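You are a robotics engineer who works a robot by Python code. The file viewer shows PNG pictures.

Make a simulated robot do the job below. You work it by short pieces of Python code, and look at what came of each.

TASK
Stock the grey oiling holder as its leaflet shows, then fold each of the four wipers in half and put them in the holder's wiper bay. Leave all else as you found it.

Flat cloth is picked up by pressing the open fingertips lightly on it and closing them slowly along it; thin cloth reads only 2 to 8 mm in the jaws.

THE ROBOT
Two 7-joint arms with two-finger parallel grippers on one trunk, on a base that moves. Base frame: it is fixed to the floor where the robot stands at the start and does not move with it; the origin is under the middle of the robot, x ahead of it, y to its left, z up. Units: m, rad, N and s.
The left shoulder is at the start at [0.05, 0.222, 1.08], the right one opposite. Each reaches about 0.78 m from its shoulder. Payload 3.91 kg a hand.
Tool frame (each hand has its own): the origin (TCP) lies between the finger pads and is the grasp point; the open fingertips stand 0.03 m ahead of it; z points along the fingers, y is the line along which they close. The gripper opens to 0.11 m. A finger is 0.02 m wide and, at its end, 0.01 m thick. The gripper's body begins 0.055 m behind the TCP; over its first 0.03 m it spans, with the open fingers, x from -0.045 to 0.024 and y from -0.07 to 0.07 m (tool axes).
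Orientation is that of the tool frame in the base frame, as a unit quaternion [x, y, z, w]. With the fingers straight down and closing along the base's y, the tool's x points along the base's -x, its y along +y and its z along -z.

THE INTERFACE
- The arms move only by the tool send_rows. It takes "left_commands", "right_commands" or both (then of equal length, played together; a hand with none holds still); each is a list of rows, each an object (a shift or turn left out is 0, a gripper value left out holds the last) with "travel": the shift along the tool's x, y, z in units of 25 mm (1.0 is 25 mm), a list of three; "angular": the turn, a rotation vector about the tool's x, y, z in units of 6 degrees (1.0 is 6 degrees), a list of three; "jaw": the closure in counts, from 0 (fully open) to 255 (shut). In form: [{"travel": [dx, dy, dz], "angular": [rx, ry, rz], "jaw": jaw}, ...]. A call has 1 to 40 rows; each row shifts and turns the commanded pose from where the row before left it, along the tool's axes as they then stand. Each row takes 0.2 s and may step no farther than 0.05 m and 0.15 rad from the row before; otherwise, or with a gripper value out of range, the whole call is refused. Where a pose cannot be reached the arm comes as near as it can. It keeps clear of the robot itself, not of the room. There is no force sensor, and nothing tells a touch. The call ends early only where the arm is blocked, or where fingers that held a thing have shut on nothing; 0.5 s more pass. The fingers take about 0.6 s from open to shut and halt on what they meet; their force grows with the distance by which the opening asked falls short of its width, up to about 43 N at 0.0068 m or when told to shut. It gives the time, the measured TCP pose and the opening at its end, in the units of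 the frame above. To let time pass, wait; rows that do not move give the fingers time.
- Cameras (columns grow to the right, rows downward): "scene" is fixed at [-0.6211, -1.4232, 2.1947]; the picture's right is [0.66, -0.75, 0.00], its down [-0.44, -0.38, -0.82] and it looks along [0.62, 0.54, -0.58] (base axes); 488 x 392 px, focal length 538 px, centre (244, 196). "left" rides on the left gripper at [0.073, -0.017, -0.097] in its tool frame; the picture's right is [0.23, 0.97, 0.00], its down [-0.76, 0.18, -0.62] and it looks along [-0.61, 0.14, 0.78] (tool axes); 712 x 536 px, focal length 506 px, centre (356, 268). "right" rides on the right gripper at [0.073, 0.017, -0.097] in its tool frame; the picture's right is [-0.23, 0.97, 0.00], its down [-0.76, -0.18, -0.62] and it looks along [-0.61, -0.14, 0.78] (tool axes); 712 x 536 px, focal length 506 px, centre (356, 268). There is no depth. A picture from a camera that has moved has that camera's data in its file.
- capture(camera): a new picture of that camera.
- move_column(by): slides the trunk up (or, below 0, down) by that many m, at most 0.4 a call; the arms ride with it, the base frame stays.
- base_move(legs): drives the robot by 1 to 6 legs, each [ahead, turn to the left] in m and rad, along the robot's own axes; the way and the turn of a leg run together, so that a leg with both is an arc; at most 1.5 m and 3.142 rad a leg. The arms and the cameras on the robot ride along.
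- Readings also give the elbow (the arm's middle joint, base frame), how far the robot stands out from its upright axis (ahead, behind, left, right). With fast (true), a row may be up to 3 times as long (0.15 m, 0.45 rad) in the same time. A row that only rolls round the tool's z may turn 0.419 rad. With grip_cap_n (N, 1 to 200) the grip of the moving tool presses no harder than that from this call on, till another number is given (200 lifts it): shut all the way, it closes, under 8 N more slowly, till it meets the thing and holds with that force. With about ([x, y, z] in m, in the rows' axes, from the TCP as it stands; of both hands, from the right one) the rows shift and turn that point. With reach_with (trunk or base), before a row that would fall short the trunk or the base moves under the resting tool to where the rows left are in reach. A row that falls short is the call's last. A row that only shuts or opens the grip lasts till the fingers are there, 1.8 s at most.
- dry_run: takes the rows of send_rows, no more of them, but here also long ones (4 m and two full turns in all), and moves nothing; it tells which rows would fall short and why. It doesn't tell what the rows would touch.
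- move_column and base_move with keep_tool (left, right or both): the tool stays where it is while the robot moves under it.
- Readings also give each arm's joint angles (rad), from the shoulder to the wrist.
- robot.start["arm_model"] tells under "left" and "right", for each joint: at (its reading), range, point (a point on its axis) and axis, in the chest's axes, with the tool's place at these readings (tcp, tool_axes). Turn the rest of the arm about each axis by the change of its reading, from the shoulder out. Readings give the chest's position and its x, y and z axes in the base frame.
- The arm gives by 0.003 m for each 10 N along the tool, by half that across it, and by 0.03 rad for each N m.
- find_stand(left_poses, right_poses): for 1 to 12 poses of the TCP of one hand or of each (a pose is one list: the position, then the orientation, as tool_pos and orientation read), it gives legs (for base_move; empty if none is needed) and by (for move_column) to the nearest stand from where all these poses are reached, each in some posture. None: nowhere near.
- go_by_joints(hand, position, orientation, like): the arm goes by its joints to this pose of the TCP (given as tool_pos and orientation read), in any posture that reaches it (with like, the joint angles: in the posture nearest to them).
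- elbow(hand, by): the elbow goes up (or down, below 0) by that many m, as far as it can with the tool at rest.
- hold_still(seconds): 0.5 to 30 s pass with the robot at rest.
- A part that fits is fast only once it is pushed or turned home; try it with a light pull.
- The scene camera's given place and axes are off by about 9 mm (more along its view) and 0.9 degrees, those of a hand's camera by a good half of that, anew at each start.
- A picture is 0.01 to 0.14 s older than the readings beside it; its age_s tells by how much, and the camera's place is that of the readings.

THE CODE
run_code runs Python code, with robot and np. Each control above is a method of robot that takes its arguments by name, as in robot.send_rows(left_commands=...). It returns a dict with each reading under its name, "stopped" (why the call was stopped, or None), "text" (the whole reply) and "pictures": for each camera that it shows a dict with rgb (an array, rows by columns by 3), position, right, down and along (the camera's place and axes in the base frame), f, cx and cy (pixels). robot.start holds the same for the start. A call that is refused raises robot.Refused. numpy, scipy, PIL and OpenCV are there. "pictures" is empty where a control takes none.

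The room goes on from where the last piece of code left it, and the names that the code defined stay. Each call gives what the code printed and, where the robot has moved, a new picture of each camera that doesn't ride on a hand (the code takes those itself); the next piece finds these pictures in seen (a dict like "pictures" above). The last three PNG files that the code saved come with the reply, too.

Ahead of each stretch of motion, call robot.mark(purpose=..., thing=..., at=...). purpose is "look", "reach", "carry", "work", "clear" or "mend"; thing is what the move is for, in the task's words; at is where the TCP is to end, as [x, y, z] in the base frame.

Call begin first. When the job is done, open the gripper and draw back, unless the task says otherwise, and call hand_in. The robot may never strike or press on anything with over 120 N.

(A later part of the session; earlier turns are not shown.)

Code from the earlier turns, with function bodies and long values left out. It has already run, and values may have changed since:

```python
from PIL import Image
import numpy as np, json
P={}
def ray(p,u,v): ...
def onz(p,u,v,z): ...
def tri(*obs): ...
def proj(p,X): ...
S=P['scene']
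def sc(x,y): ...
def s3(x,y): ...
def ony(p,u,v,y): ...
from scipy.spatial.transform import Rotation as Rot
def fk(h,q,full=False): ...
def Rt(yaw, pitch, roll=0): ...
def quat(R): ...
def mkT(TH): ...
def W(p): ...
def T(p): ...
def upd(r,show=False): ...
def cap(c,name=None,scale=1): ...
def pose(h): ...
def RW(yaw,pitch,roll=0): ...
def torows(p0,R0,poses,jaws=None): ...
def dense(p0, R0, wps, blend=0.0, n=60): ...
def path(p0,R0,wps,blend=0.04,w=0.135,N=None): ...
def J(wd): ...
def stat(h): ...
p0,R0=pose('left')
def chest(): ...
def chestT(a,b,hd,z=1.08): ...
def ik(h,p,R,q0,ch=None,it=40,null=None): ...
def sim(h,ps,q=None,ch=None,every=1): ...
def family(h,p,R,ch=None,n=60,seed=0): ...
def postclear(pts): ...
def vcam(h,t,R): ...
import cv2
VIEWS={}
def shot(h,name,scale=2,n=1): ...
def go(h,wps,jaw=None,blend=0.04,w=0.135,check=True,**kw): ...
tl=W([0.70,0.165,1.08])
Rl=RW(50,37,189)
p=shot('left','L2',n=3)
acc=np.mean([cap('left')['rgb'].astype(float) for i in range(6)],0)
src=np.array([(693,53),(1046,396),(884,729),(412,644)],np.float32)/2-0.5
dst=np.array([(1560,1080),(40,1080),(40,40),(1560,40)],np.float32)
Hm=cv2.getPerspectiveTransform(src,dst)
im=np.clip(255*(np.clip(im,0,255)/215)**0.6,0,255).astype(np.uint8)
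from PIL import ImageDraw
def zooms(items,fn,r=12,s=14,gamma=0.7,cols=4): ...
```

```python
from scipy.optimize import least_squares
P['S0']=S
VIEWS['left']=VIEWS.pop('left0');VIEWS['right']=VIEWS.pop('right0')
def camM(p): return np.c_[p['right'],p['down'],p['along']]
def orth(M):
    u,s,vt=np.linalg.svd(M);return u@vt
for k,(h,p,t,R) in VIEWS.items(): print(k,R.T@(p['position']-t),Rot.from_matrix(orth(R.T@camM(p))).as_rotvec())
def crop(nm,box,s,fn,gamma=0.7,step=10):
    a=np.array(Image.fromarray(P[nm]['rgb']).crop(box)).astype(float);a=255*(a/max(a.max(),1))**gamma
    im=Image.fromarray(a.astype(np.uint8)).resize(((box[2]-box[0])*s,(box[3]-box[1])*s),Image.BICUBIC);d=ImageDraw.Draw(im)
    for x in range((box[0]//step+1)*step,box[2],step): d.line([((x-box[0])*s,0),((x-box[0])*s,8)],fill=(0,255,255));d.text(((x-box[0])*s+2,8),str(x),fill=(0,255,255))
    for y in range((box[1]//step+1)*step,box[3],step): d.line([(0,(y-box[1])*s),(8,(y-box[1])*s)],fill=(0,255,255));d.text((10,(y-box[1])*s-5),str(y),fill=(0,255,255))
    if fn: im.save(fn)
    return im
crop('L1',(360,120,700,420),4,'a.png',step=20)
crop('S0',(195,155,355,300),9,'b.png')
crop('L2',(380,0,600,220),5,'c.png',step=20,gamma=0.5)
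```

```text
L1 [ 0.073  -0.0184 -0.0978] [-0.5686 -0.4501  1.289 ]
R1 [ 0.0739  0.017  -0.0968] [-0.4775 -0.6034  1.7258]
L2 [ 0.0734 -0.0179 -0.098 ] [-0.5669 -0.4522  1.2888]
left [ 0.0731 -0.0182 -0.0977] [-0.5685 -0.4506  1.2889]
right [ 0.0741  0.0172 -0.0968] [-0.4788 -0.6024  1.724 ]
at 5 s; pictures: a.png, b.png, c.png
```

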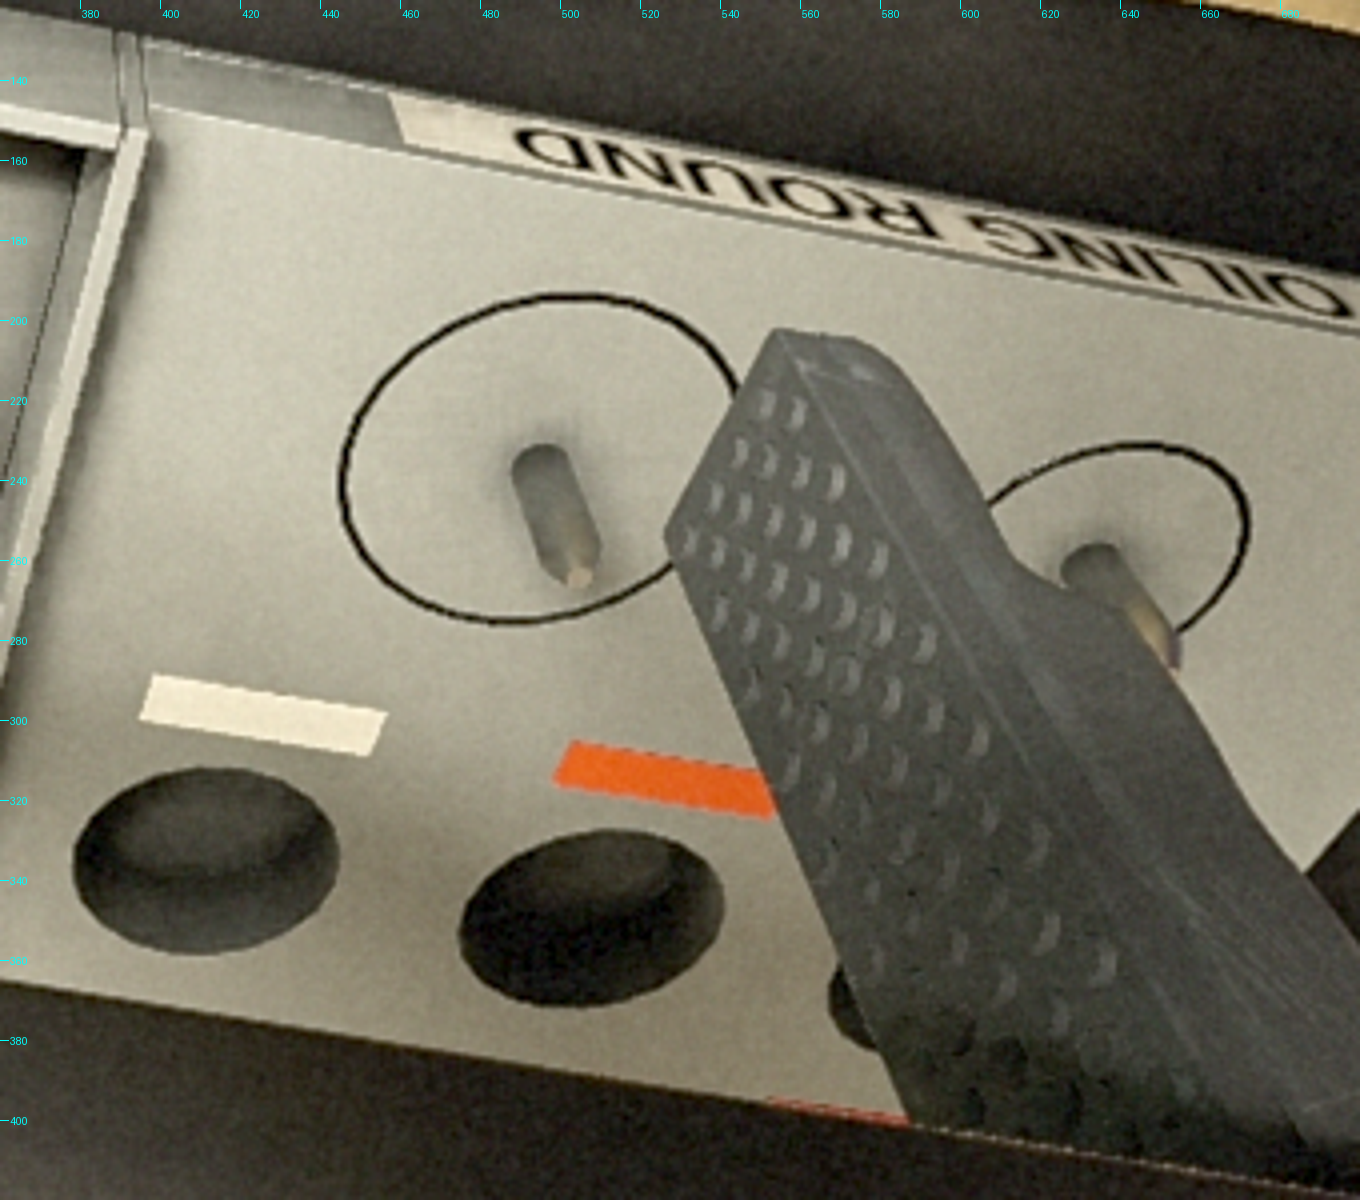

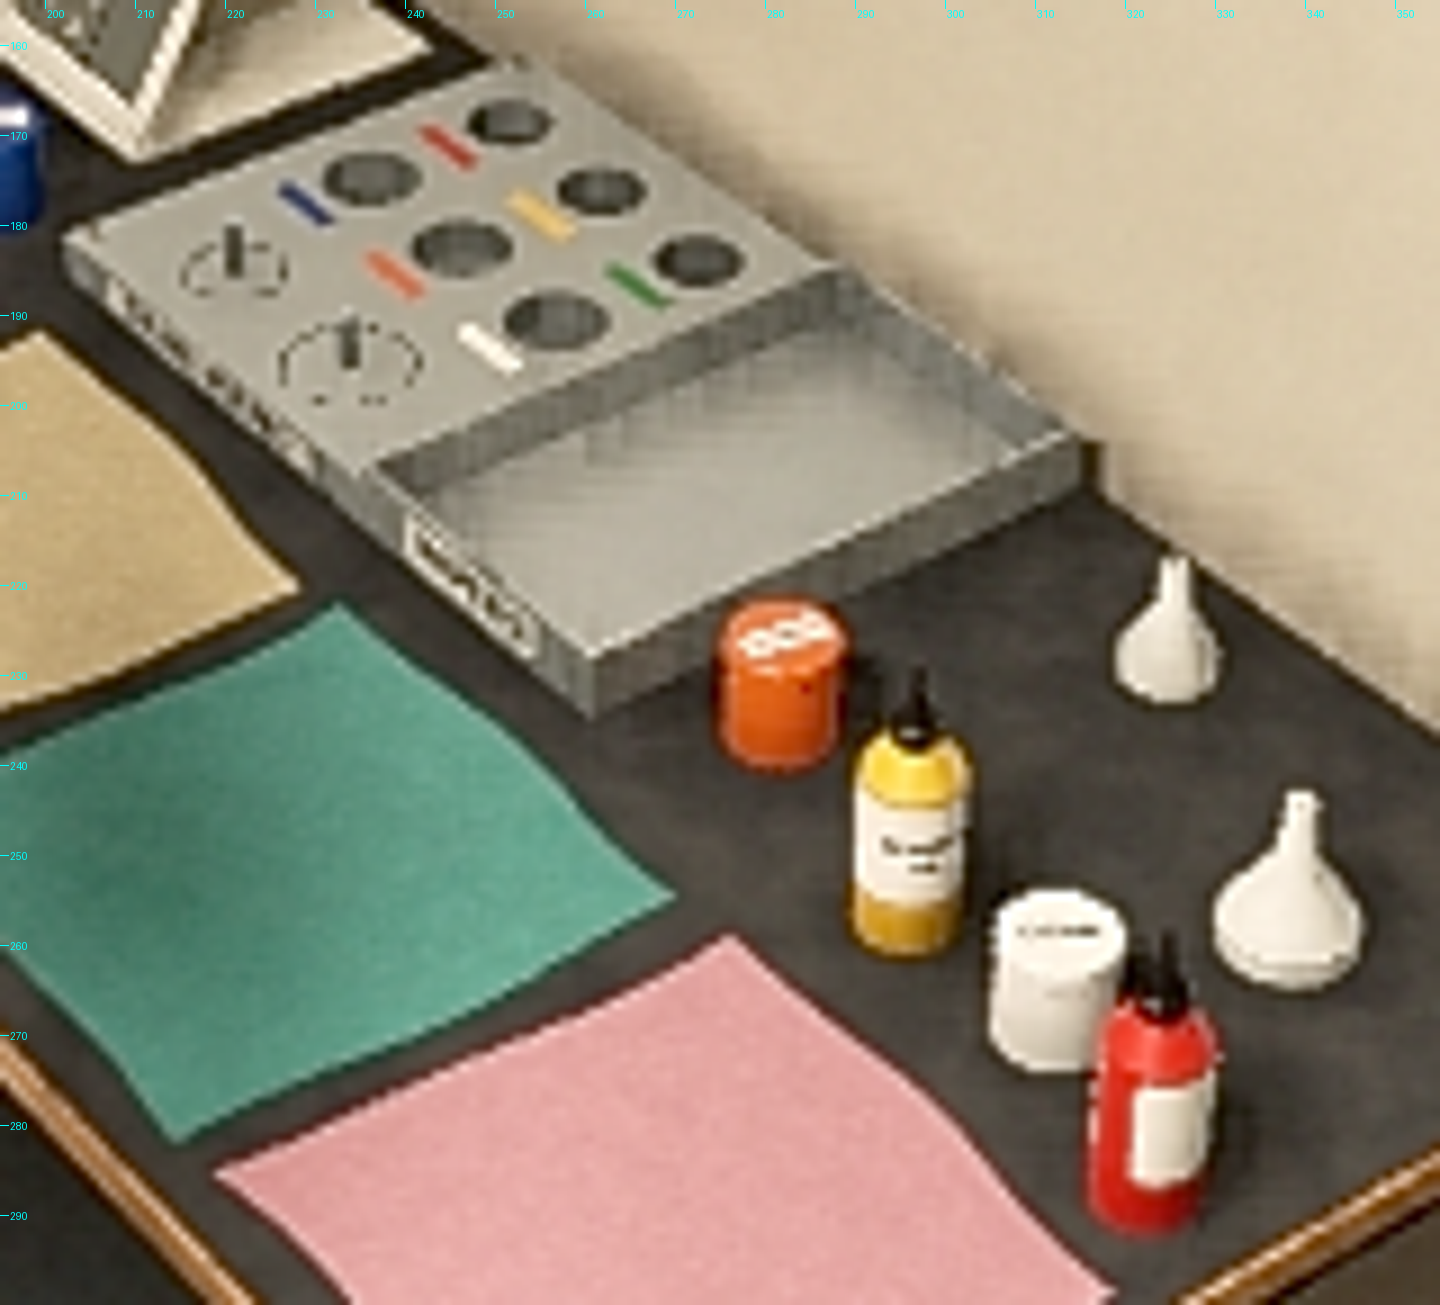

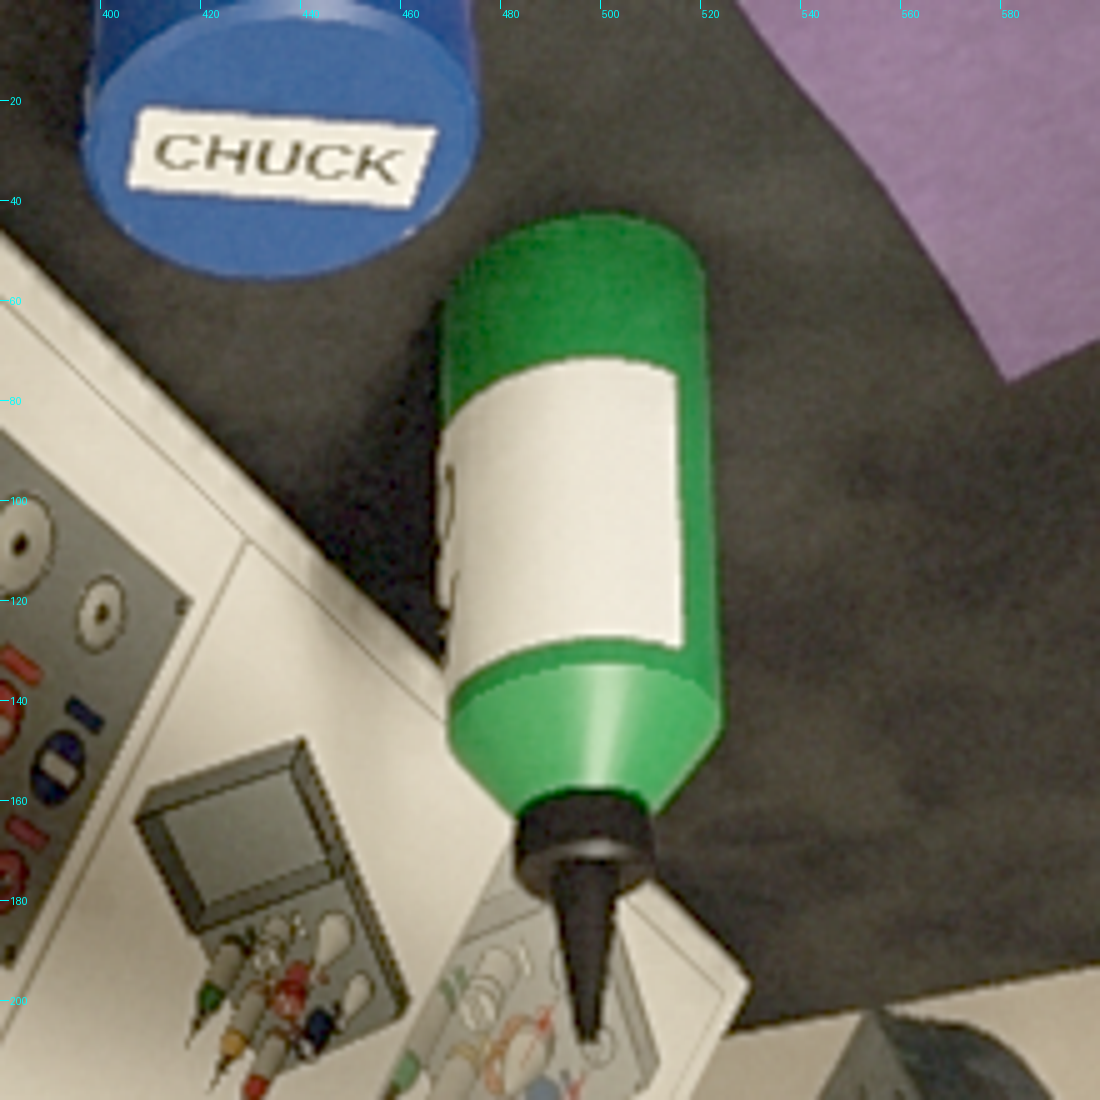

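```python
from scipy.ndimage import map_coordinates
MOUNT={h:(np.mean([R.T@(p['position']-t) for k,(hh,p,t,R) in VIEWS.items() if hh==h],0),orth(np.mean([R.T@camM(p) for k,(hh,p,t,R) in VIEWS.items() if hh==h],0))) for h in['left','right']}
X={};PRI={}
def par(n,v,s=None):
    if n not in X: X[n]=np.atleast_1d(np.array(v,float))
    if s is not None: PRI[n]=(np.atleast_1d(np.array(v,float)),np.array(s,float))
par('left',np.zeros(6),[0.004]*3+[0.007]*3);par('right',np.zeros(6),[0.004]*3+[0.007]*3);par('scene',np.zeros(6),[0.012]*3+[0.012]*3)
par('zt',0.808,0.02);par('zh',0.836,0.02);par('fing',[0.01,0.055,0.03,0],[0.001,0.0004,0.0007,0.0005])
def hand(nm): return VIEWS[nm][0] if nm in VIEWS else 'scene'
def cc(nm,x=None,h=None,p=None):
    x=X if x is None else x
    p=P[nm] if p is None else p;h=hand(nm) if h is None else h
    d=x[h].copy()
    if 'v_'+str(nm) in x: d=d+x['v_'+nm]
    M=orth(camM(p));A=M@Rot.from_rotvec(d[3:]).as_matrix()
    return dict(position=p['position']+M@d[:3],right=A[:,0],down=A[:,1],along=A[:,2],f=p['f'],cx=p['cx'],cy=p['cy'],rgb=p.get('rgb'))
PO=[];CO={};KIND={}
def zof(n,x):
    k=KIND[n]
    if k=='t': return x['zt'][0]
    if k=='c': return x['zt'][0]+0.0015
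    if k=='h': return x['zh'][0]
    if k=='f': return x[n][2]
    return x['zt'][0]+x[k][0]
def pt3(n,x=None):
    x=X if x is None else x
    return W([x[n][0],x[n][1],zof(n,x)])
def addp(n,kind,*obs):
    KIND[n]=kind
    if n not in X:
        if kind=='f' and len(obs)>1: v=T(tri(*[(cc(o[0]),o[1],o[2]) for o in obs])[0])
        else:
            X[n]=np.array([0,0,0.85]);v=T(onz(cc(obs[0][0]),obs[0][1],obs[0][2],zof(n,X)))
        X[n]=v if kind=='f' else v[:2]
    for o in obs: PO.append((n,)+tuple(o))
FO={'left':[((0.01,-1),160.8,118.0),((-0.01,-1),161.7,181),((0.01,1),554.2,202.0),((-0.01,1),525.7,253.5)],
    'right':[((0.01,-1),176.3,185.5),((-0.01,-1),203.7,239.5),((0.01,1),579,96.8),((-0.01,1),576.5,164.5)]}
def resid(x,rep=False):
    r=[];C={};lab=[]
    for n,(v,s) in PRI.items(): e=(x[n]-v)/s;r.append(e);lab.append(('pri',n))
    def gc(nm):
        if nm not in C: C[nm]=cc(nm,x)
        return C[nm]
    for n,nm,u,v in PO:
        r.append((proj(gc(nm),pt3(n,x))-[u,v])/(0.35 if hand(nm)=='scene' else 0.6));lab.append((n,nm))
    for (n,rn,nm),uv in CO.items():
        c=gc(nm);cen=pt3(n,x)
        d=c['along']+np.outer((uv[:,0]-c['cx'])/c['f'],c['right'])+np.outer((uv[:,1]-c['cy'])/c['f'],c['down'])
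        t=(cen[2]-c['position'][2])/d[:,2];q=c['position']+d*t[:,None]
        r.append((np.linalg.norm(q[:,:2]-cen[:2],axis=1)-x[rn][0])*c['f']/t/0.4*np.sqrt(min(1,8/len(uv))));lab.append((n,nm))
    for h in FO:
        o,M=MOUNT[h];c=cc(None,x,h,dict(position=o,right=M[:,0],down=M[:,1],along=M[:,2],f=506.2,cx=356,cy=268))
        f=x['fing']
        for (sx,sy),u,v in FO[h]: r.append((proj(c,[np.sign(sx)*f[0]+f[3],sy*f[1],f[2]])-[u,v])/1.0);lab.append(('fing',h))
    if rep: return list(zip(lab,r))
    return np.concatenate(r)
def solve(show=(),thr=2.0):
    for nm in set([o[1] for o in PO]+[k[2] for k in CO]):
        if hand(nm)!='scene': par('v_'+nm,np.zeros(6),[0.0006]*3+[0.0012]*3)
    ks=list(X);sz=np.cumsum([0]+[len(X[k]) for k in ks])
    un=lambda v:{k:v[sz[i]:sz[i+1]] for i,k in enumerate(ks)}
    s=least_squares(lambda v:resid(un(v)),np.concatenate([X[k] for k in ks]),x_scale=0.001,loss='soft_l1',f_scale=2,max_nfev=15)
    X.update({k:v.copy() for k,v in un(s.x).items()});sd=un(np.sqrt(np.diag(np.linalg.pinv(s.jac.T@s.jac))))
    print('cost',round(s.cost,1),len(s.fun))
    for l,e in resid(X,True):
        if np.abs(e).max()>thr: print('  big',l,np.round(e,1) if len(e)<7 else np.abs(e).max().round(1))
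    for k in show: print(k,X[k],'+-',(sd[k]*1000).round(1))
def s9(x,y): return ('S0',x/9+195,y/9+155)
addp('g_nl','c',('left',100.7,41),('S0',180,245.75))
addp('y_nr','c',('left',165.2,62.3),('right',605.7,203.3),('S0',174.25,241))
addp('g_nr','c',('right',281.5,147.7),s9(176,1145))
addp('p_nl','c',('right',251.5,151.7),s9(214,1172))
addp('p_fl','c',('right',265.7,358),('R1',395.2,171.2),s9(729,932))
addp('g_fr','c',('R1',433.8,157.6),s9(678,897))
addp('g_fl','c',('L1',331.5,40.8),s9(339,602))
addp('y_fr','c',('L1',373.0,37.6),s9(301,592))
addp('bay_fr','f',('L1',74,92.5),s9(592,657))
addp('bay_frb','t',('L1',103.5,71),s9(592,722))
addp('wbar','h',('L1',360+262.5/4,120+715.7/4),s9(490,349))
addp('leaf_foot','f',('L2',191.5,89),s9(435,47))
for n,(x,y) in dict(hR=(509,121),hY=(601,191),hG=(699,260),hB=(371,178),hO=(462,248),hW=(556,320),pS=(234,270),pL=(350,360)).items(): addp(n,'h',s9(x,y))
def edges(nm,n,rn,angs=None,rng=5,cen=None,sign=0,mode='edge',mask=None):
    c=cc(nm);cen=pt3(n) if cen is None else cen;img=cv2.GaussianBlur(P[nm]['rgb'].astype(np.float32),(0,0),0.6);out=[]
    for a in np.radians(np.arange(0,360,6) if angs is None else angs):
        e=W([np.cos(a),np.sin(a),0]);t=W([-np.sin(a),np.cos(a),0]);q=cen+e*X[rn][0]
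        u=proj(c,q);tv=proj(c,q+1e-3*t)-u;tv/=np.linalg.norm(tv);nv=np.array([tv[1],-tv[0]])
        if nv@(proj(c,q+1e-3*e)-u)<0: nv=-nv
        s=np.arange(-rng,rng+0.01,0.2);U=u+np.outer(s,nv)
        if U.min()<1 or U[:,0].max()>710 or U[:,1].max()>534: continue
        if mask is not None and not mask(u): continue
        pr=np.stack([np.mean([map_coordinates(img[...,k],[U[:,1]-0.5+j*tv[1],U[:,0]-0.5+j*tv[0]],order=3 if 0 else 1) for j in(-1,0,1)],0) for k in range(3)],1)
        if mode=='dark': g=pr.sum(1).max()-pr.sum(1)
        else:
            g=np.gradient(pr,axis=0);g=np.linalg.norm(g,axis=1) if sign==0 else sign*g.sum(1)
        i=np.argmax(g)
        if i<3 or i>len(s)-4: continue
        lo=max(0,i-6);w=np.clip(g[lo:i+7]-0.5*g[i],0,None)
        if w.sum()<=0: continue
        out.append(u+nv*(s[lo:i+7]@w/w.sum()))
    return np.array(out)
def cen0(nm,u,v,n): return onz(cc(nm),u,v,zof(n,X))
par('rT',0.026,0.01);par('rB',0.024,0.01);par('rL',0.036,0.01);par('rS',0.026,0.01)
solve(['zt','zh','left','right','scene','fing'])
CO[('hW','rT','L1')]=edges('L1','hW','rT',cen=cen0('L1',411.5,335.5,'hW'),sign=1)
CO[('hO','rT','L1')]=edges('L1','hO','rT',cen=cen0('L1',508,350,'hO'),sign=1)
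CO[('hR','rB','L2')]=edges('L2','hR','rB',cen=cen0('L2',83.5,24,'hR'),sign=1,rng=4)
CO[('pL','rL','L1')]=edges('L1','pL','rL',cen=cen0('L1',494,236,'pL'),mode='dark',mask=lambda u:u[0]<520 and not(495<u[0]<515 and u[1]>255),rng=5)
CO[('pS','rS','L1')]=edges('L1','pS','rS',cen=cen0('L1',633,261,'pS'),mode='dark',mask=lambda u:u[0]>615 and u[1]<270,rng=5)
solve(['zt','zh','left','right','scene','fing','rT','rB','rL','rS','hR','hY','hG','hB','hO','hW','pS','pL','bay_fr'])
```

```text
cost 198.3 142
  big ('pri', 'right') [-1.8  2.5  1.1  3.2  2.2 -0.4]
  big ('pri', 'scene') [-3.3  3.7  0.9  1.5  1.9  1.2]
  big ('g_nl', 'S0') [3.2 0.2]
  big ('y_nr', 'right') [  1.5 -70.3]
  big ('y_nr', 'S0') [2.9 1.2]
  big ('g_nr', 'S0') [-2.2 -0.9]
  big ('g_fr', 'S0') [-3.2 -0.7]
  big ('g_fl', 'S0') [-0.9  2.8]
  big ('y_fr', 'S0') [-2.  -0.3]
zt [0.8003] +- [2.9]
zh [0.8245] +- [5.]
left [ 0.0005  0.0008  0.0018 -0.0017 -0.0034 -0.0034] +- [1.1 1.1 1.3 6.  6.3 2.6]
right [-0.0072  0.0099  0.0043  0.0227  0.0156 -0.0029] +- [0.9 1.  1.3 5.7 5.2 2.9]
scene [-0.0399  0.044   0.0105  0.0181  0.0233  0.0145] +- [14.  14.   9.3  6.   6.5  4.5]
fing [0.0096 0.0555 0.0297 0.0002] +- [0.1 0.4 0.7 0.5]
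cost 211.4 375
  big ('pri', 'right') [-1.8  2.4  1.2  2.8  2.4 -0.4]
  big ('pri', 'scene') [-3.   3.2  0.7  1.4  1.7  1. ]
  big ('pri', 'v_right') [ 0.2 -1.3 -2.3  1.2  0.6 -1.1]
  big ('g_nl', 'S0') [3.5 0.3]
  big ('y_nr', 'right') [  2.  -72.4]
  big ('y_nr', 'S0') [3.5 1.3]
  big ('g_nr', 'S0') [-2.2 -1.4]
  big ('g_fr', 'S0') [-3.  -0.6]
  big ('g_fl', 'S0') [0.1 3.2]
  big ('pS', 'S0') [-2.7 -1. ]
zt [0.803] +- [2.6]
zh [0.8314] +- [3.4]
left [ 0.0017  0.0012  0.0025  0.0015 -0.0108 -0.0033] +- [0.9 0.8 1.2 4.  5.1 2. ]
right [-0.0073  0.0095  0.0048  0.0199  0.0166 -0.0025] +- [0.9 1.  1.2 5.3 4.9 2.8]
scene [-0.0361  0.0389  0.008   0.0167  0.0208  0.0122] +- [11.7 12.2  9.   5.1  5.3  4.3]
fing [0.0095 0.0553 0.0298 0.0001] +- [0.1 0.4 0.7 0.5]
rT [0.0275] +- [0.4]
rB [0.0244] +- [0.3]
rL [0.0344] +- [0.5]
rS [0.0262] +- [0.5]
hR [1.025  0.2068] +- [4.6 3. ]
hY [1.0206 0.1248] +- [4.6 3.8]
hG [1.0203 0.0443] +- [4.4 3.6]
hB [0.9325 0.2048] +- [4.5 4.1]
hO [0.932  0.1268] +- [3.8 3. ]
hW [0.9313 0.043 ] +- [3.7 2.1]
pS [0.8247 0.1796] +- [2.6 3.5]
pL [0.8239 0.0748] +- [2.5 2.1]
bay_fr [ 0.7693 -0.194   0.8443] +- [1.7 1.5 2.8]
at 5 s; pictures: none, as the robot has not moved
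```

```python
PO[:]=[o for o in PO if not(o[0]=='y_nr' and o[1]=='right')]
SH=['zt','zh','left','right','scene','fing','rT','rB','rL','rS','hR','hY','hG','hB','hO','hW','pS','pL','bay_fr']
solve(SH)
crop('R1',(160,200,600,380),3,'a.png',step=20)
zooms([(o[1],o[2],o[3]) for o in PO if o[1]=='S0'],'b.png',r=7,s=18,cols=5)
```

```text
cost 17.0 373
zt [0.8141] +- [2.2]
zh [0.8424] +- [2.9]
left [ 0.0015  0.0015  0.0026  0.0048 -0.009  -0.0045] +- [0.8 0.8 1.1 4.  4.8 2. ]
right [-0.0054  0.0067  0.0049  0.0028  0.0043  0.0012] +- [0.8 0.8 1.1 3.8 4.7 2.5]
scene [-0.0029  0.0028 -0.003   0.0032  0.0045  0.0156] +- [8.6 8.4 6.8 3.5 3.9 3.9]
fing [0.0096 0.0552 0.03   0.0001] +- [0.1 0.4 0.7 0.5]
rT [0.0264] +- [0.3]
rB [0.0234] +- [0.3]
rL [0.0331] +- [0.4]
rS [0.0251] +- [0.5]
hR [1.0093 0.2012] +- [3.7 2.6]
hY [1.0075 0.1192] +- [3.9 3.6]
hG [1.0084 0.0394] +- [3.8 3.4]
hB [0.9199 0.1995] +- [3.8 3.8]
hO [0.9198 0.1202] +- [3.1 2.6]
hW [0.9195 0.0396] +- [3.1 1.8]
pS [0.8165 0.171 ] +- [2.2 2.9]
pL [0.8162 0.07  ] +- [2.1 1.8]
bay_fr [ 0.7664 -0.1913  0.8505] +- [1.5 1.3 2.3]
at 5 s; pictures: a.png, b.png
```

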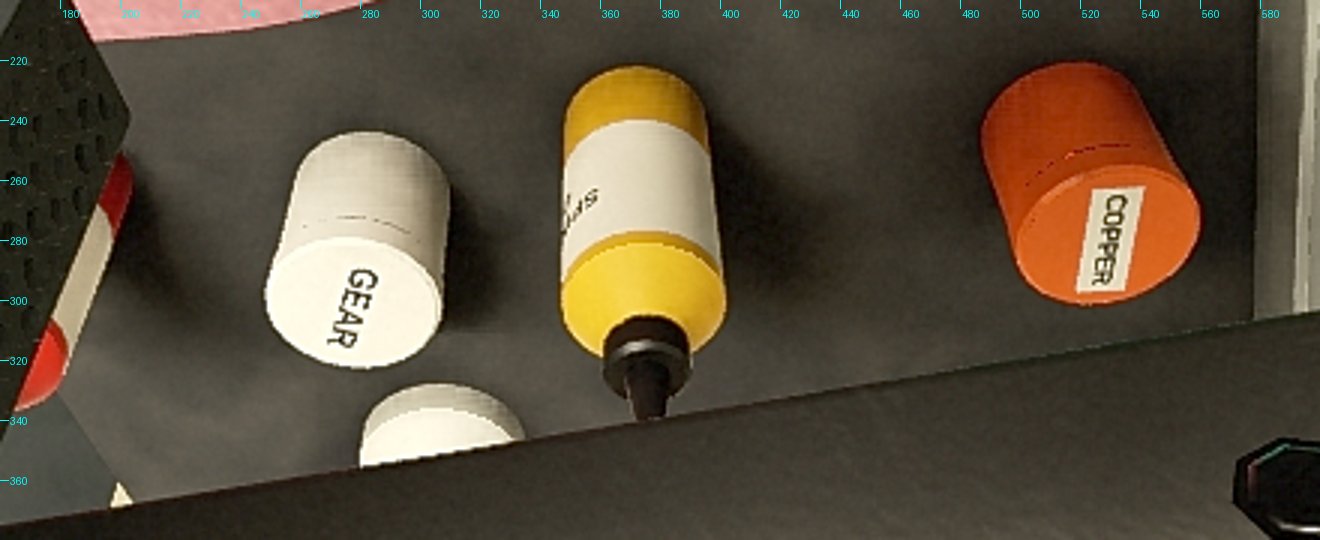

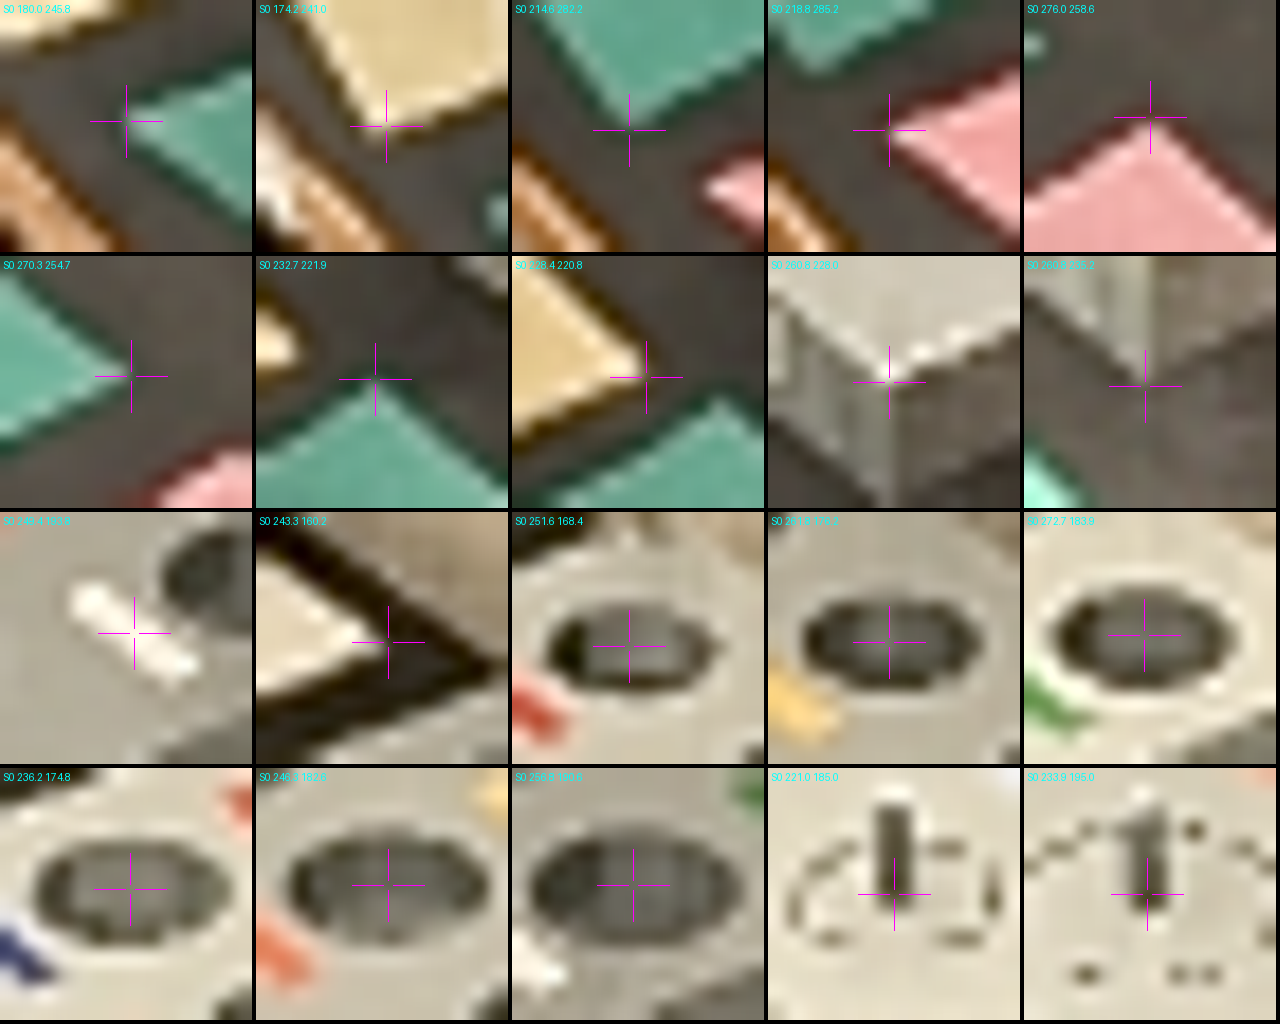

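```python
ALIAS={}
def pt3(n,x=None):
    x=X if x is None else x
    b=ALIAS.get(n,n)
    return W([x[b][0],x[b][1],zof(n,x)])
def alias(n,b,kind): ALIAS[n]=b;KIND[n]=kind
par('Ht',0.055,0.02);par('Hs',0.09,0.02);par('Hn',0.15,0.03);par('rt',0.024,0.005);par('rb',0.021,0.005)
def newobj(n,ab,kinds):
    X[n]=np.array(ab,float);KIND[n]='t'
    for k in kinds: alias(n+k,n,k)
for n,(nm,u,v) in dict(tW=('R1',277.5,300.5),tO=('R1',529,278),tB=('L2',436.5,28.5)).items():
    newobj(n,T(onz(cc(nm),u,v,0.869))[:2],['Ht'])
for n,(nm,u,v) in dict(bY=('R1',374.3,300),bG=('L2',497,146)).items():
    newobj(n,T(onz(cc(nm),u,v,0.904))[:2],['Hs','Hn'])
newobj('bR',T(onz(cc('S0'),*s9(1145,1203)[1:],0.814))[:2],['Hs','Hn'])
def addo(n,*obs):
    for o in obs: PO.append((n,)+tuple(o))
addo('tWHt',('R1',277.5,300.5),s9(1060,928));addo('tOHt',('R1',529,278),s9(785,633));addo('tBHt',('L2',436.5,28.7),('S0',193.8,168.0))
addo('bGHn',('L2',497.6,208.5));addo('bYHn',s9(918,672));addo('bRHn',s9(1168,932))
addo('bY',('R1',372,241),s9(905,927));addo('bG',('L2',494.5,57));addo('bR',s9(1143,1203));addo('tW',('R1',283.5,263),s9(1050,1035));addo('tO',('R1',515.5,242),s9(780,735))
addo('bYHs',('R1',374.3,300.3));addo('bGHs',('L2',497,146))
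solve(['zt','Ht','Hs','Hn','tW','tO','tB','bY','bG','bR'])
def draw(nm,circ,fn,s=2,box=None,pts=()):
    c=cc(nm);im=Image.fromarray((255*(P[nm]['rgb']/255.)**0.75).astype(np.uint8))
    box=(0,0,im.width,im.height) if box is None else box
    im=im.crop(box).resize(((box[2]-box[0])*s,(box[3]-box[1])*s),Image.BICUBIC);d=ImageDraw.Draw(im)
    for cen,r in circ:
        if isinstance(cen,str): cen=pt3(cen)
        if isinstance(r,str): r=X[r][0]
        for a in np.radians(np.arange(0,360,8)):
            u=(proj(c,cen+r*np.array([np.cos(a),np.sin(a),0]))-box[:2])*s;d.ellipse([u[0]-1,u[1]-1,u[0]+1,u[1]+1],fill=(0,255,255))
    for q in pts:
        u=(proj(c,q)-box[:2])*s;d.line([u[0]-5,u[1],u[0]+5,u[1]],fill=(255,0,255));d.line([u[0],u[1]-5,u[0],u[1]+5],fill=(255,0,255))
    if fn: im.save(fn)
    return im
ALLC=[(n+k,'rt') for n in('tW','tO','tB') for k in('','Ht')]+[(n+k,'rb') for n in('bY','bG','bR') for k in('','Hs')]+[(n,'rB') for n in('hR','hY','hG')]+[(n,'rT') for n in('hB','hO','hW')]+[('pL','rL'),('pS','rS')]
draw('R1',ALLC,'a.png',3,(140,200,600,380));draw('L2',ALLC,'b.png',3,(30,0,600,230))
```

```text
cost 33.7 416
  big ('tWHt', 'S0') [0.1 2.7]
  big ('bYHn', 'S0') [ 0.4 -2.8]
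zt [0.8154] +- [2.]
Ht [0.0547] +- [0.8]
Hs [0.0858] +- [0.8]
Hn [0.142] +- [1.]
tW [ 0.7943 -0.4694] +- [1.9 1.5]
tO [ 0.827  -0.2503] +- [2.  1.5]
tB [0.77   0.3268] +- [1.7 2.5]
bY [ 0.7897 -0.3804] +- [1.8 1.3]
bG [0.7767 0.4434] +- [1.9 3.3]
bR [ 0.7592 -0.5625] +- [2.4 2.2]
at 5 s; pictures: a.png, b.png
```

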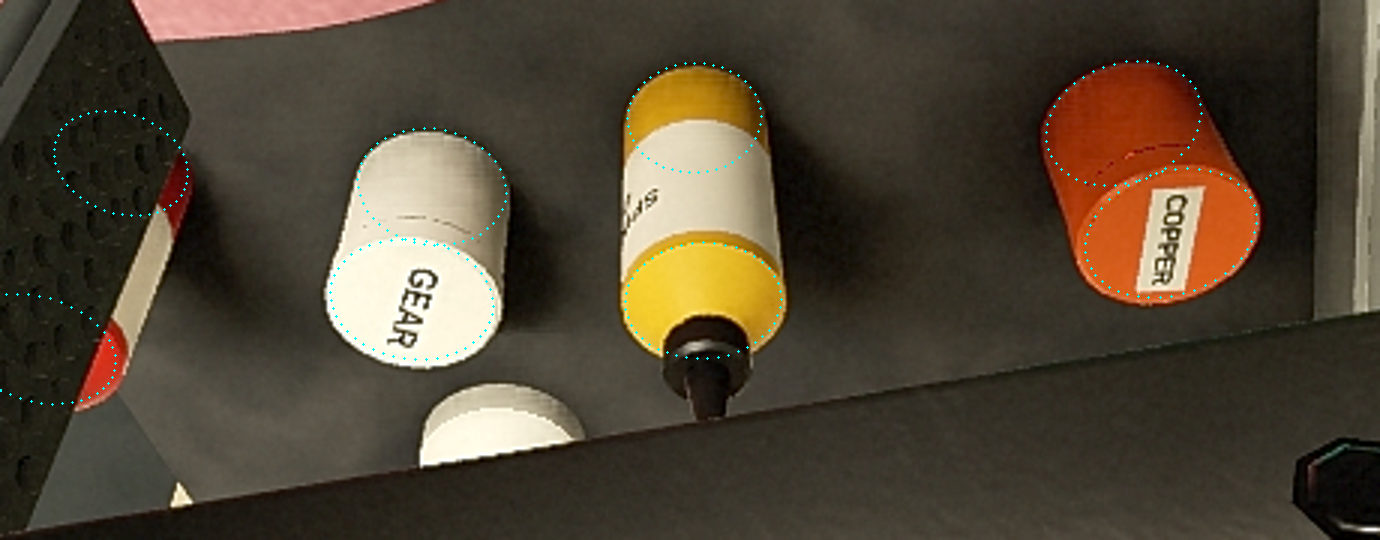

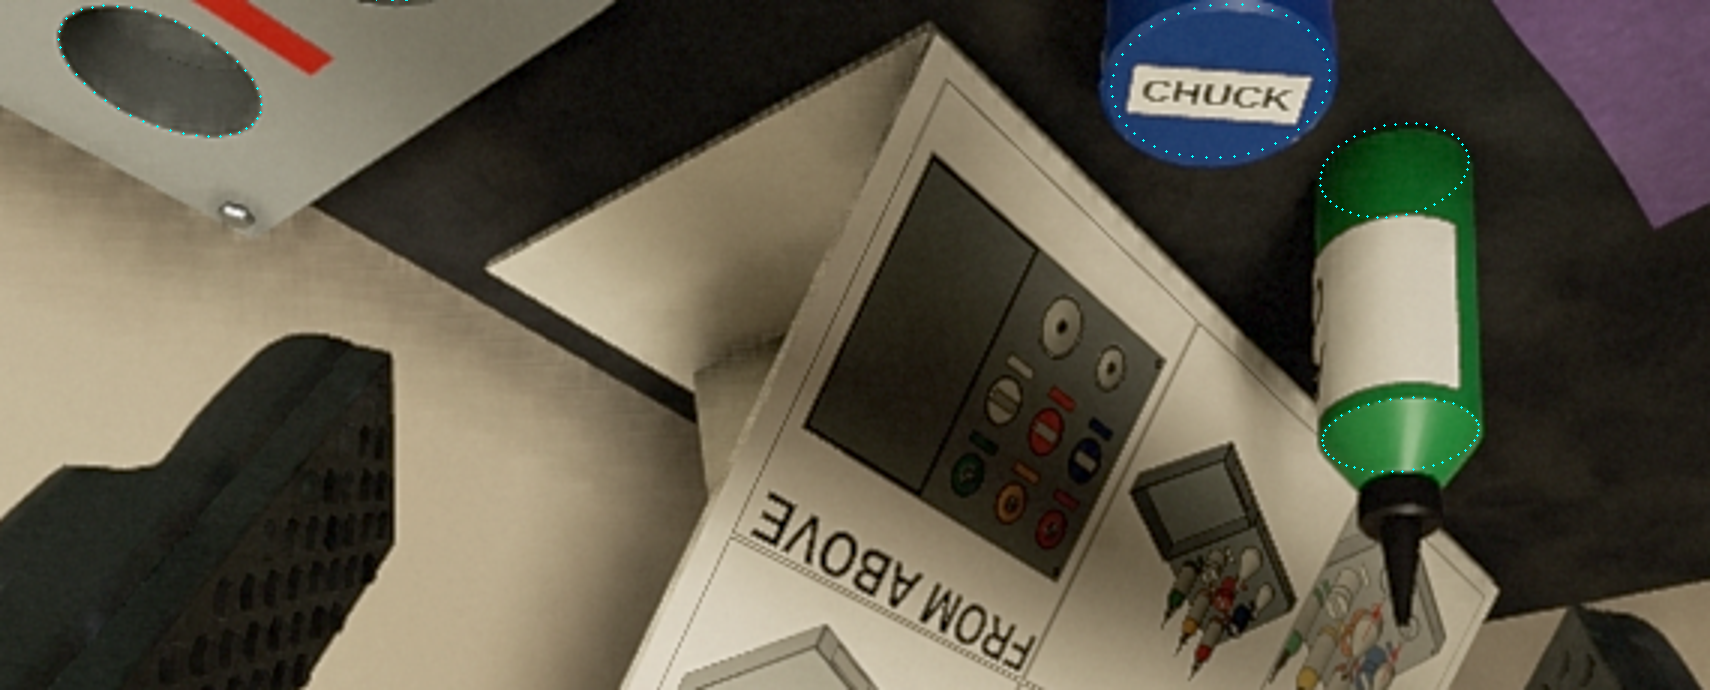

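```python
A_=crop('S0',(0,230,170,392),7,None,gamma=0.6);B_=crop('S1',(70,200,240,392),7,None,gamma=0.6)
A_.save('a.png');B_.save('b.png')
crop('S1',(230,240,400,392),7,'c.png',gamma=0.45)
```

```text
at 5 s; pictures: a.png, b.png, c.png
```

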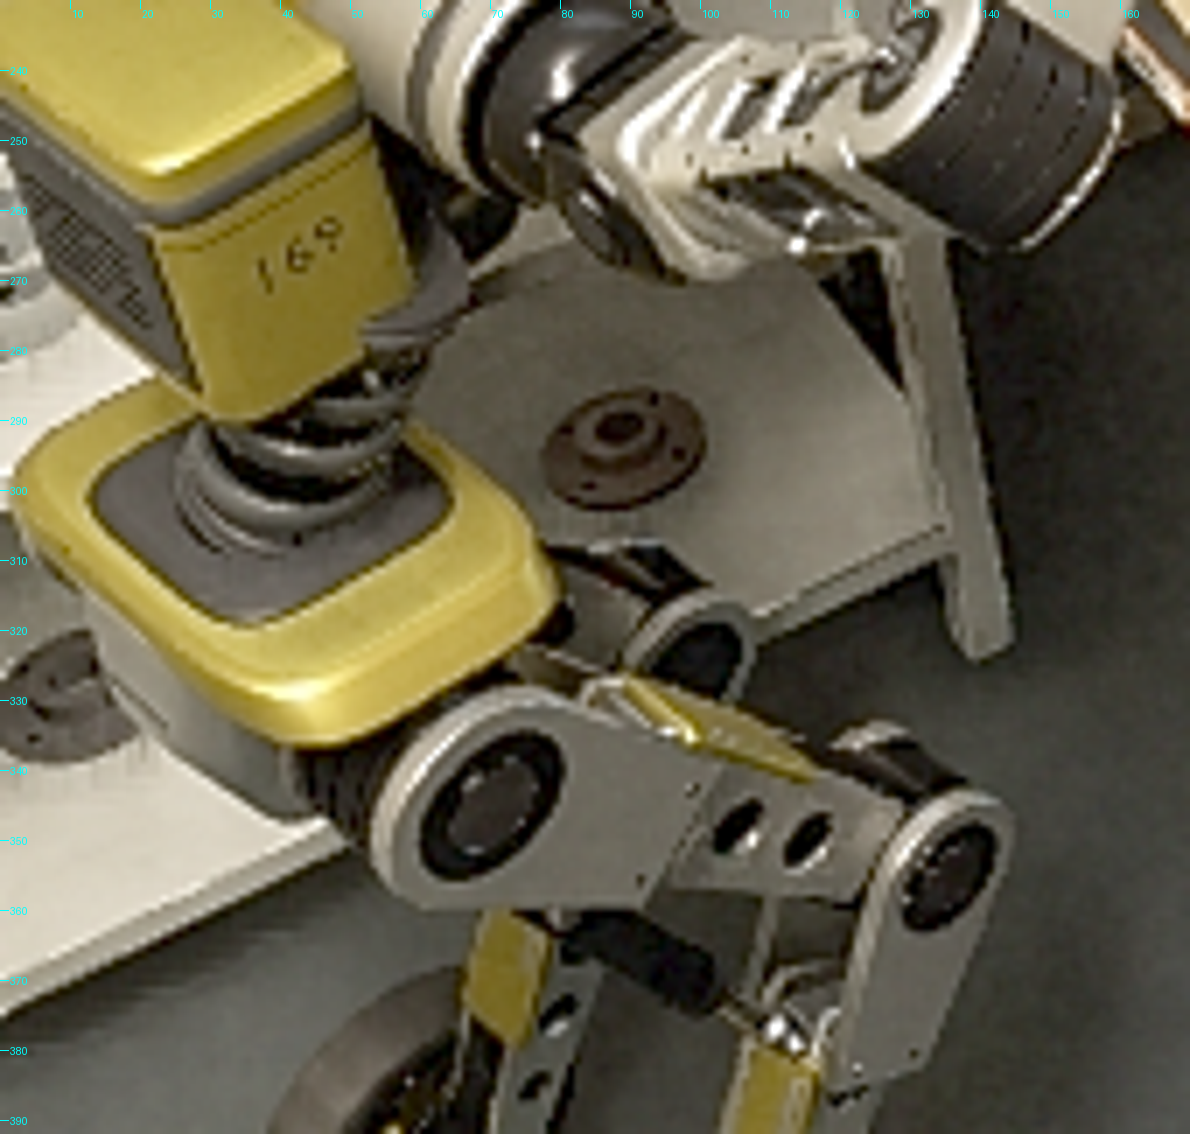

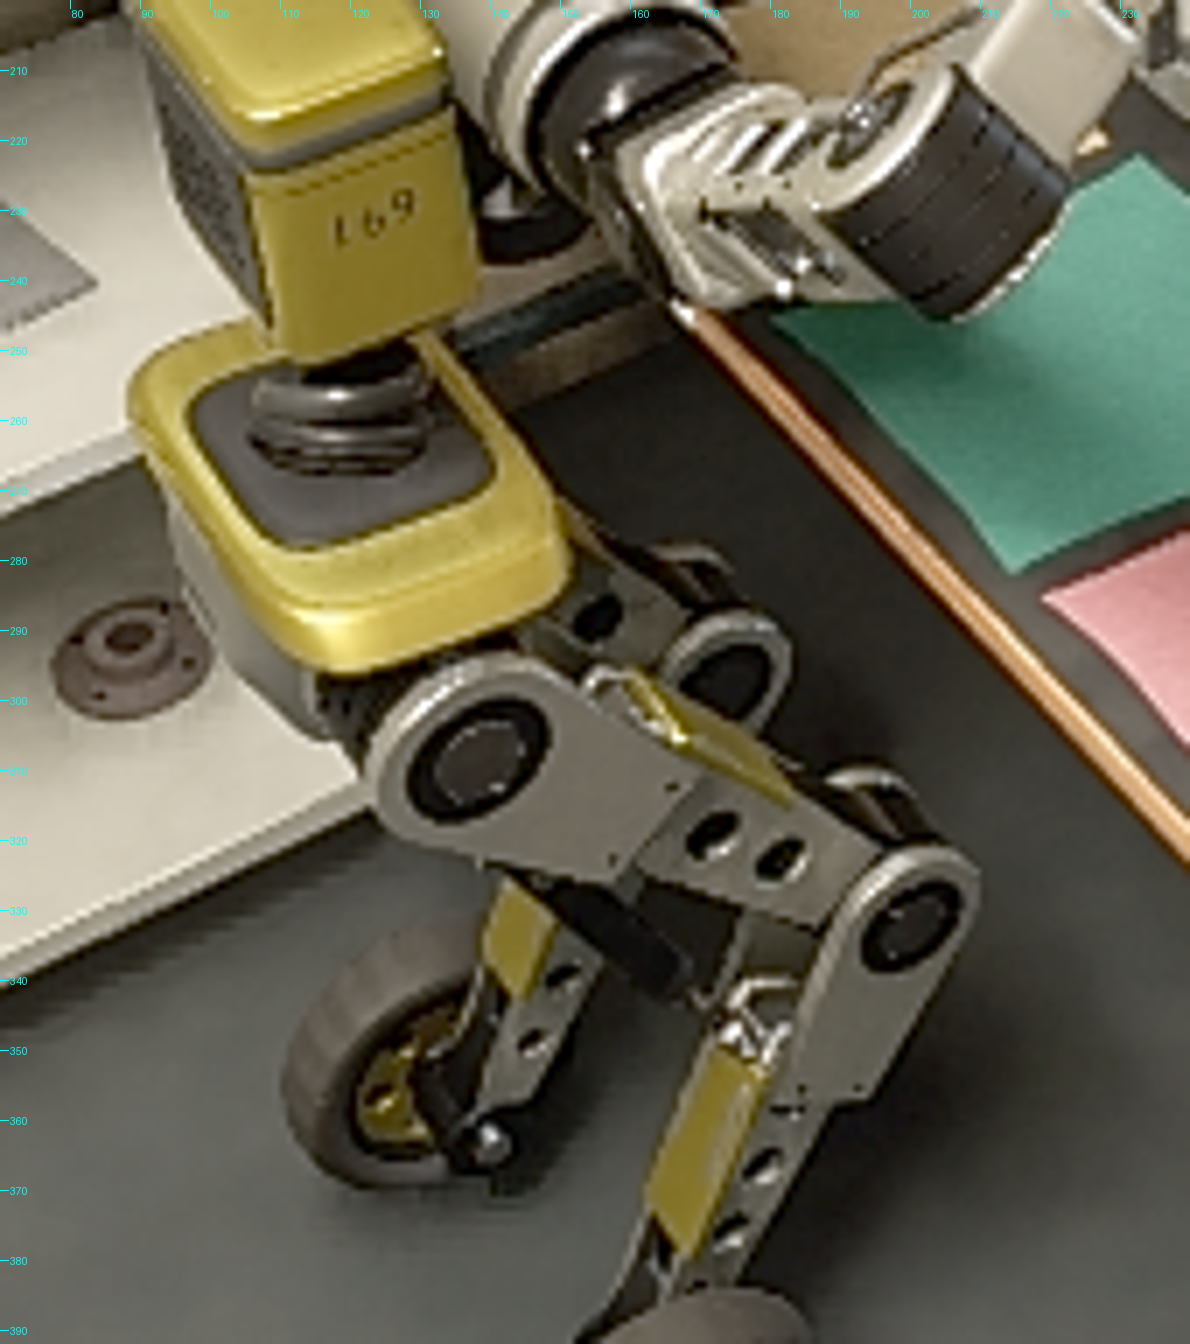

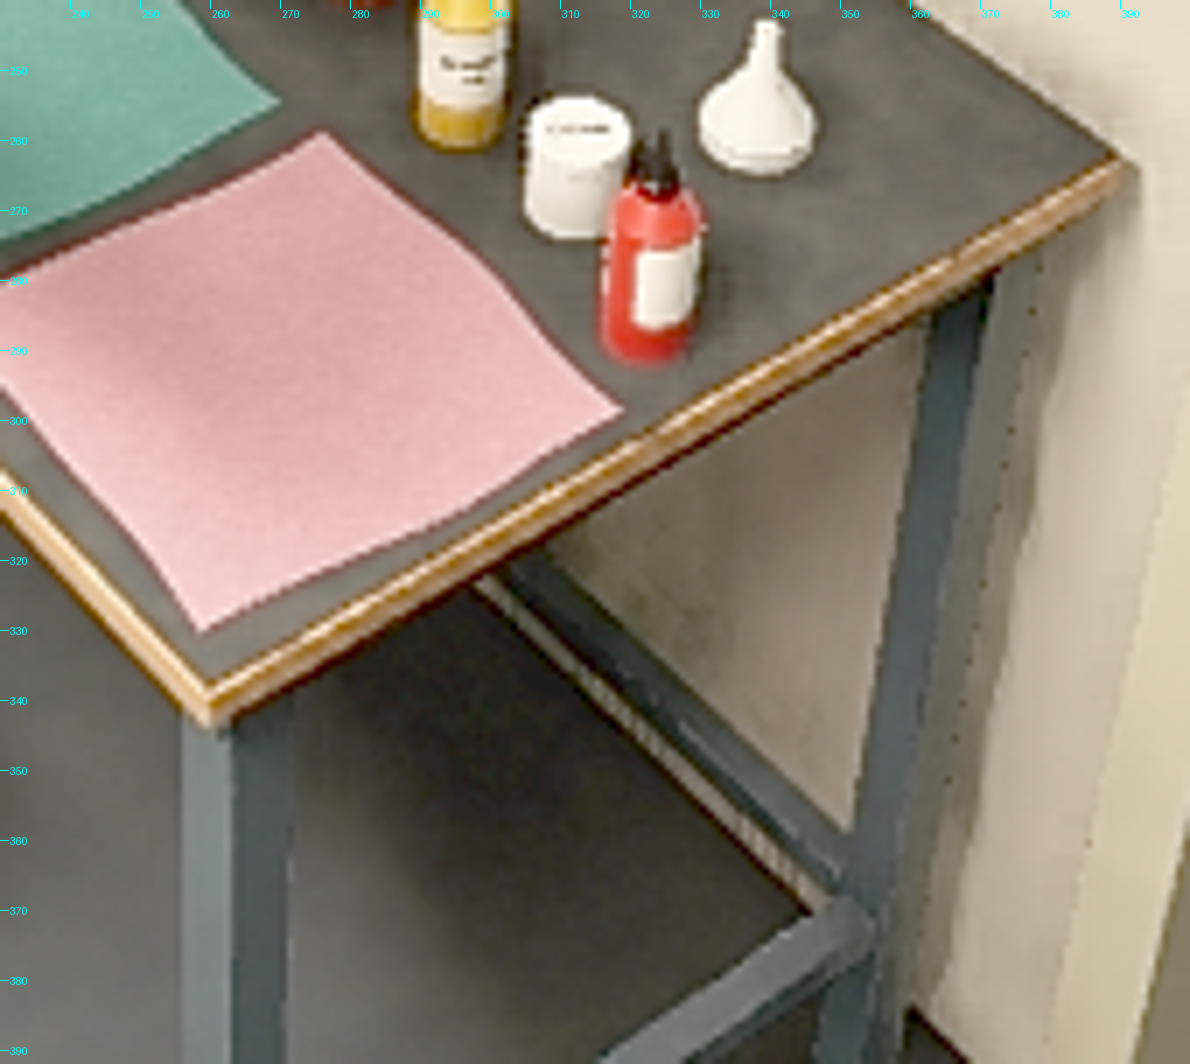

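```python
def inrobot(c,xyh):
    R=Rot.from_euler('z',xyh[2]).as_matrix();o=np.array([xyh[0],xyh[1],0])
    return dict(position=R.T@(c['position']-o),right=R.T@c['right'],down=R.T@c['down'],along=R.T@c['along'],f=c['f'],cx=c['cx'],cy=c['cy'])
c0=inrobot(cc('S0'),(0,0,0));c1=inrobot(cc('S1'),(0.301,-0.083,-0.2745))
for n,(a,b) in dict(hip=((492,805),(479,762)),knee=((948,876),(912,926)),lknee=((697,666),(725,686)),pelvis_fr=((555,590),(568,560)),pelvis_br=((305,705),(338,632)),thigh_top=((620,678),(625,672)),thigh_y=((815,775),(795,803)),pack=((160,170),(262,118)),packfr=((352,60),(440,50))).items():
    print(n,tri((c0,a[0]/7,230+a[1]/7),(c1,70+b[0]/7,200+b[1]/7)))
print(T(onz(cc('S1'),230+208/7,240+690/7,0.815)),T(onz(cc('S1'),230+1125/7,240+158/7,0.815)))
print(T(onz(cc('left'),500,20,0)),T(onz(cc('left'),493,27,0)),T(onz(cc('S0'),975/7,230+660/7,0)))
print('wall', T(onz(cc('L2'),137,67,0.815)),T(onz(cc('L2'),260,130,0.815)))
```

```text
hip (array([-0.0876, -0.1555,  0.7067]), [3.970397566451829e-06, 3.97039756651426e-06])
knee (array([ 0.1626, -0.1462,  0.4021]), [0.0002660308511571862, 0.0002660308511571094])
lknee (array([0.1482, 0.0607, 0.4432]), [0.0010752510853728693, 0.0010752510853727518])
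pelvis_fr (array([-0.0185, -0.1411,  0.799 ]), [0.004244081254610962, 0.004244081254611049])
pelvis_br (array([-0.1196, -0.0524,  0.7345]), [0.001268546943582326, 0.001268546943582281])
thigh_top (array([ 0.023 , -0.0957,  0.6589]), [0.00018888753234736722, 0.0001888875323474056])
thigh_y (array([ 0.1014, -0.1317,  0.5362]), [6.0895419481282134e-05, 6.089541948157823e-05])
pack (array([-0.1055, -0.0532,  1.0797]), [0.0008356214513674878, 0.0008356214513676486])
packfr (array([-0.0241, -0.093 ,  1.1117]), [9.448902398196447e-05, 9.448902398202402e-05])
[ 0.4441 -0.6108  0.815 ] [ 1.0608 -0.6146  0.815 ]
[0.4187 0.4018 0.    ] [0.4359 0.3971 0.    ] [0.4014 0.3874 0.    ]
wall [1.0628 0.2702 0.815 ] [1.0501 0.4158 0.815 ]
at 5 s; pictures: none, as the robot has not moved
```

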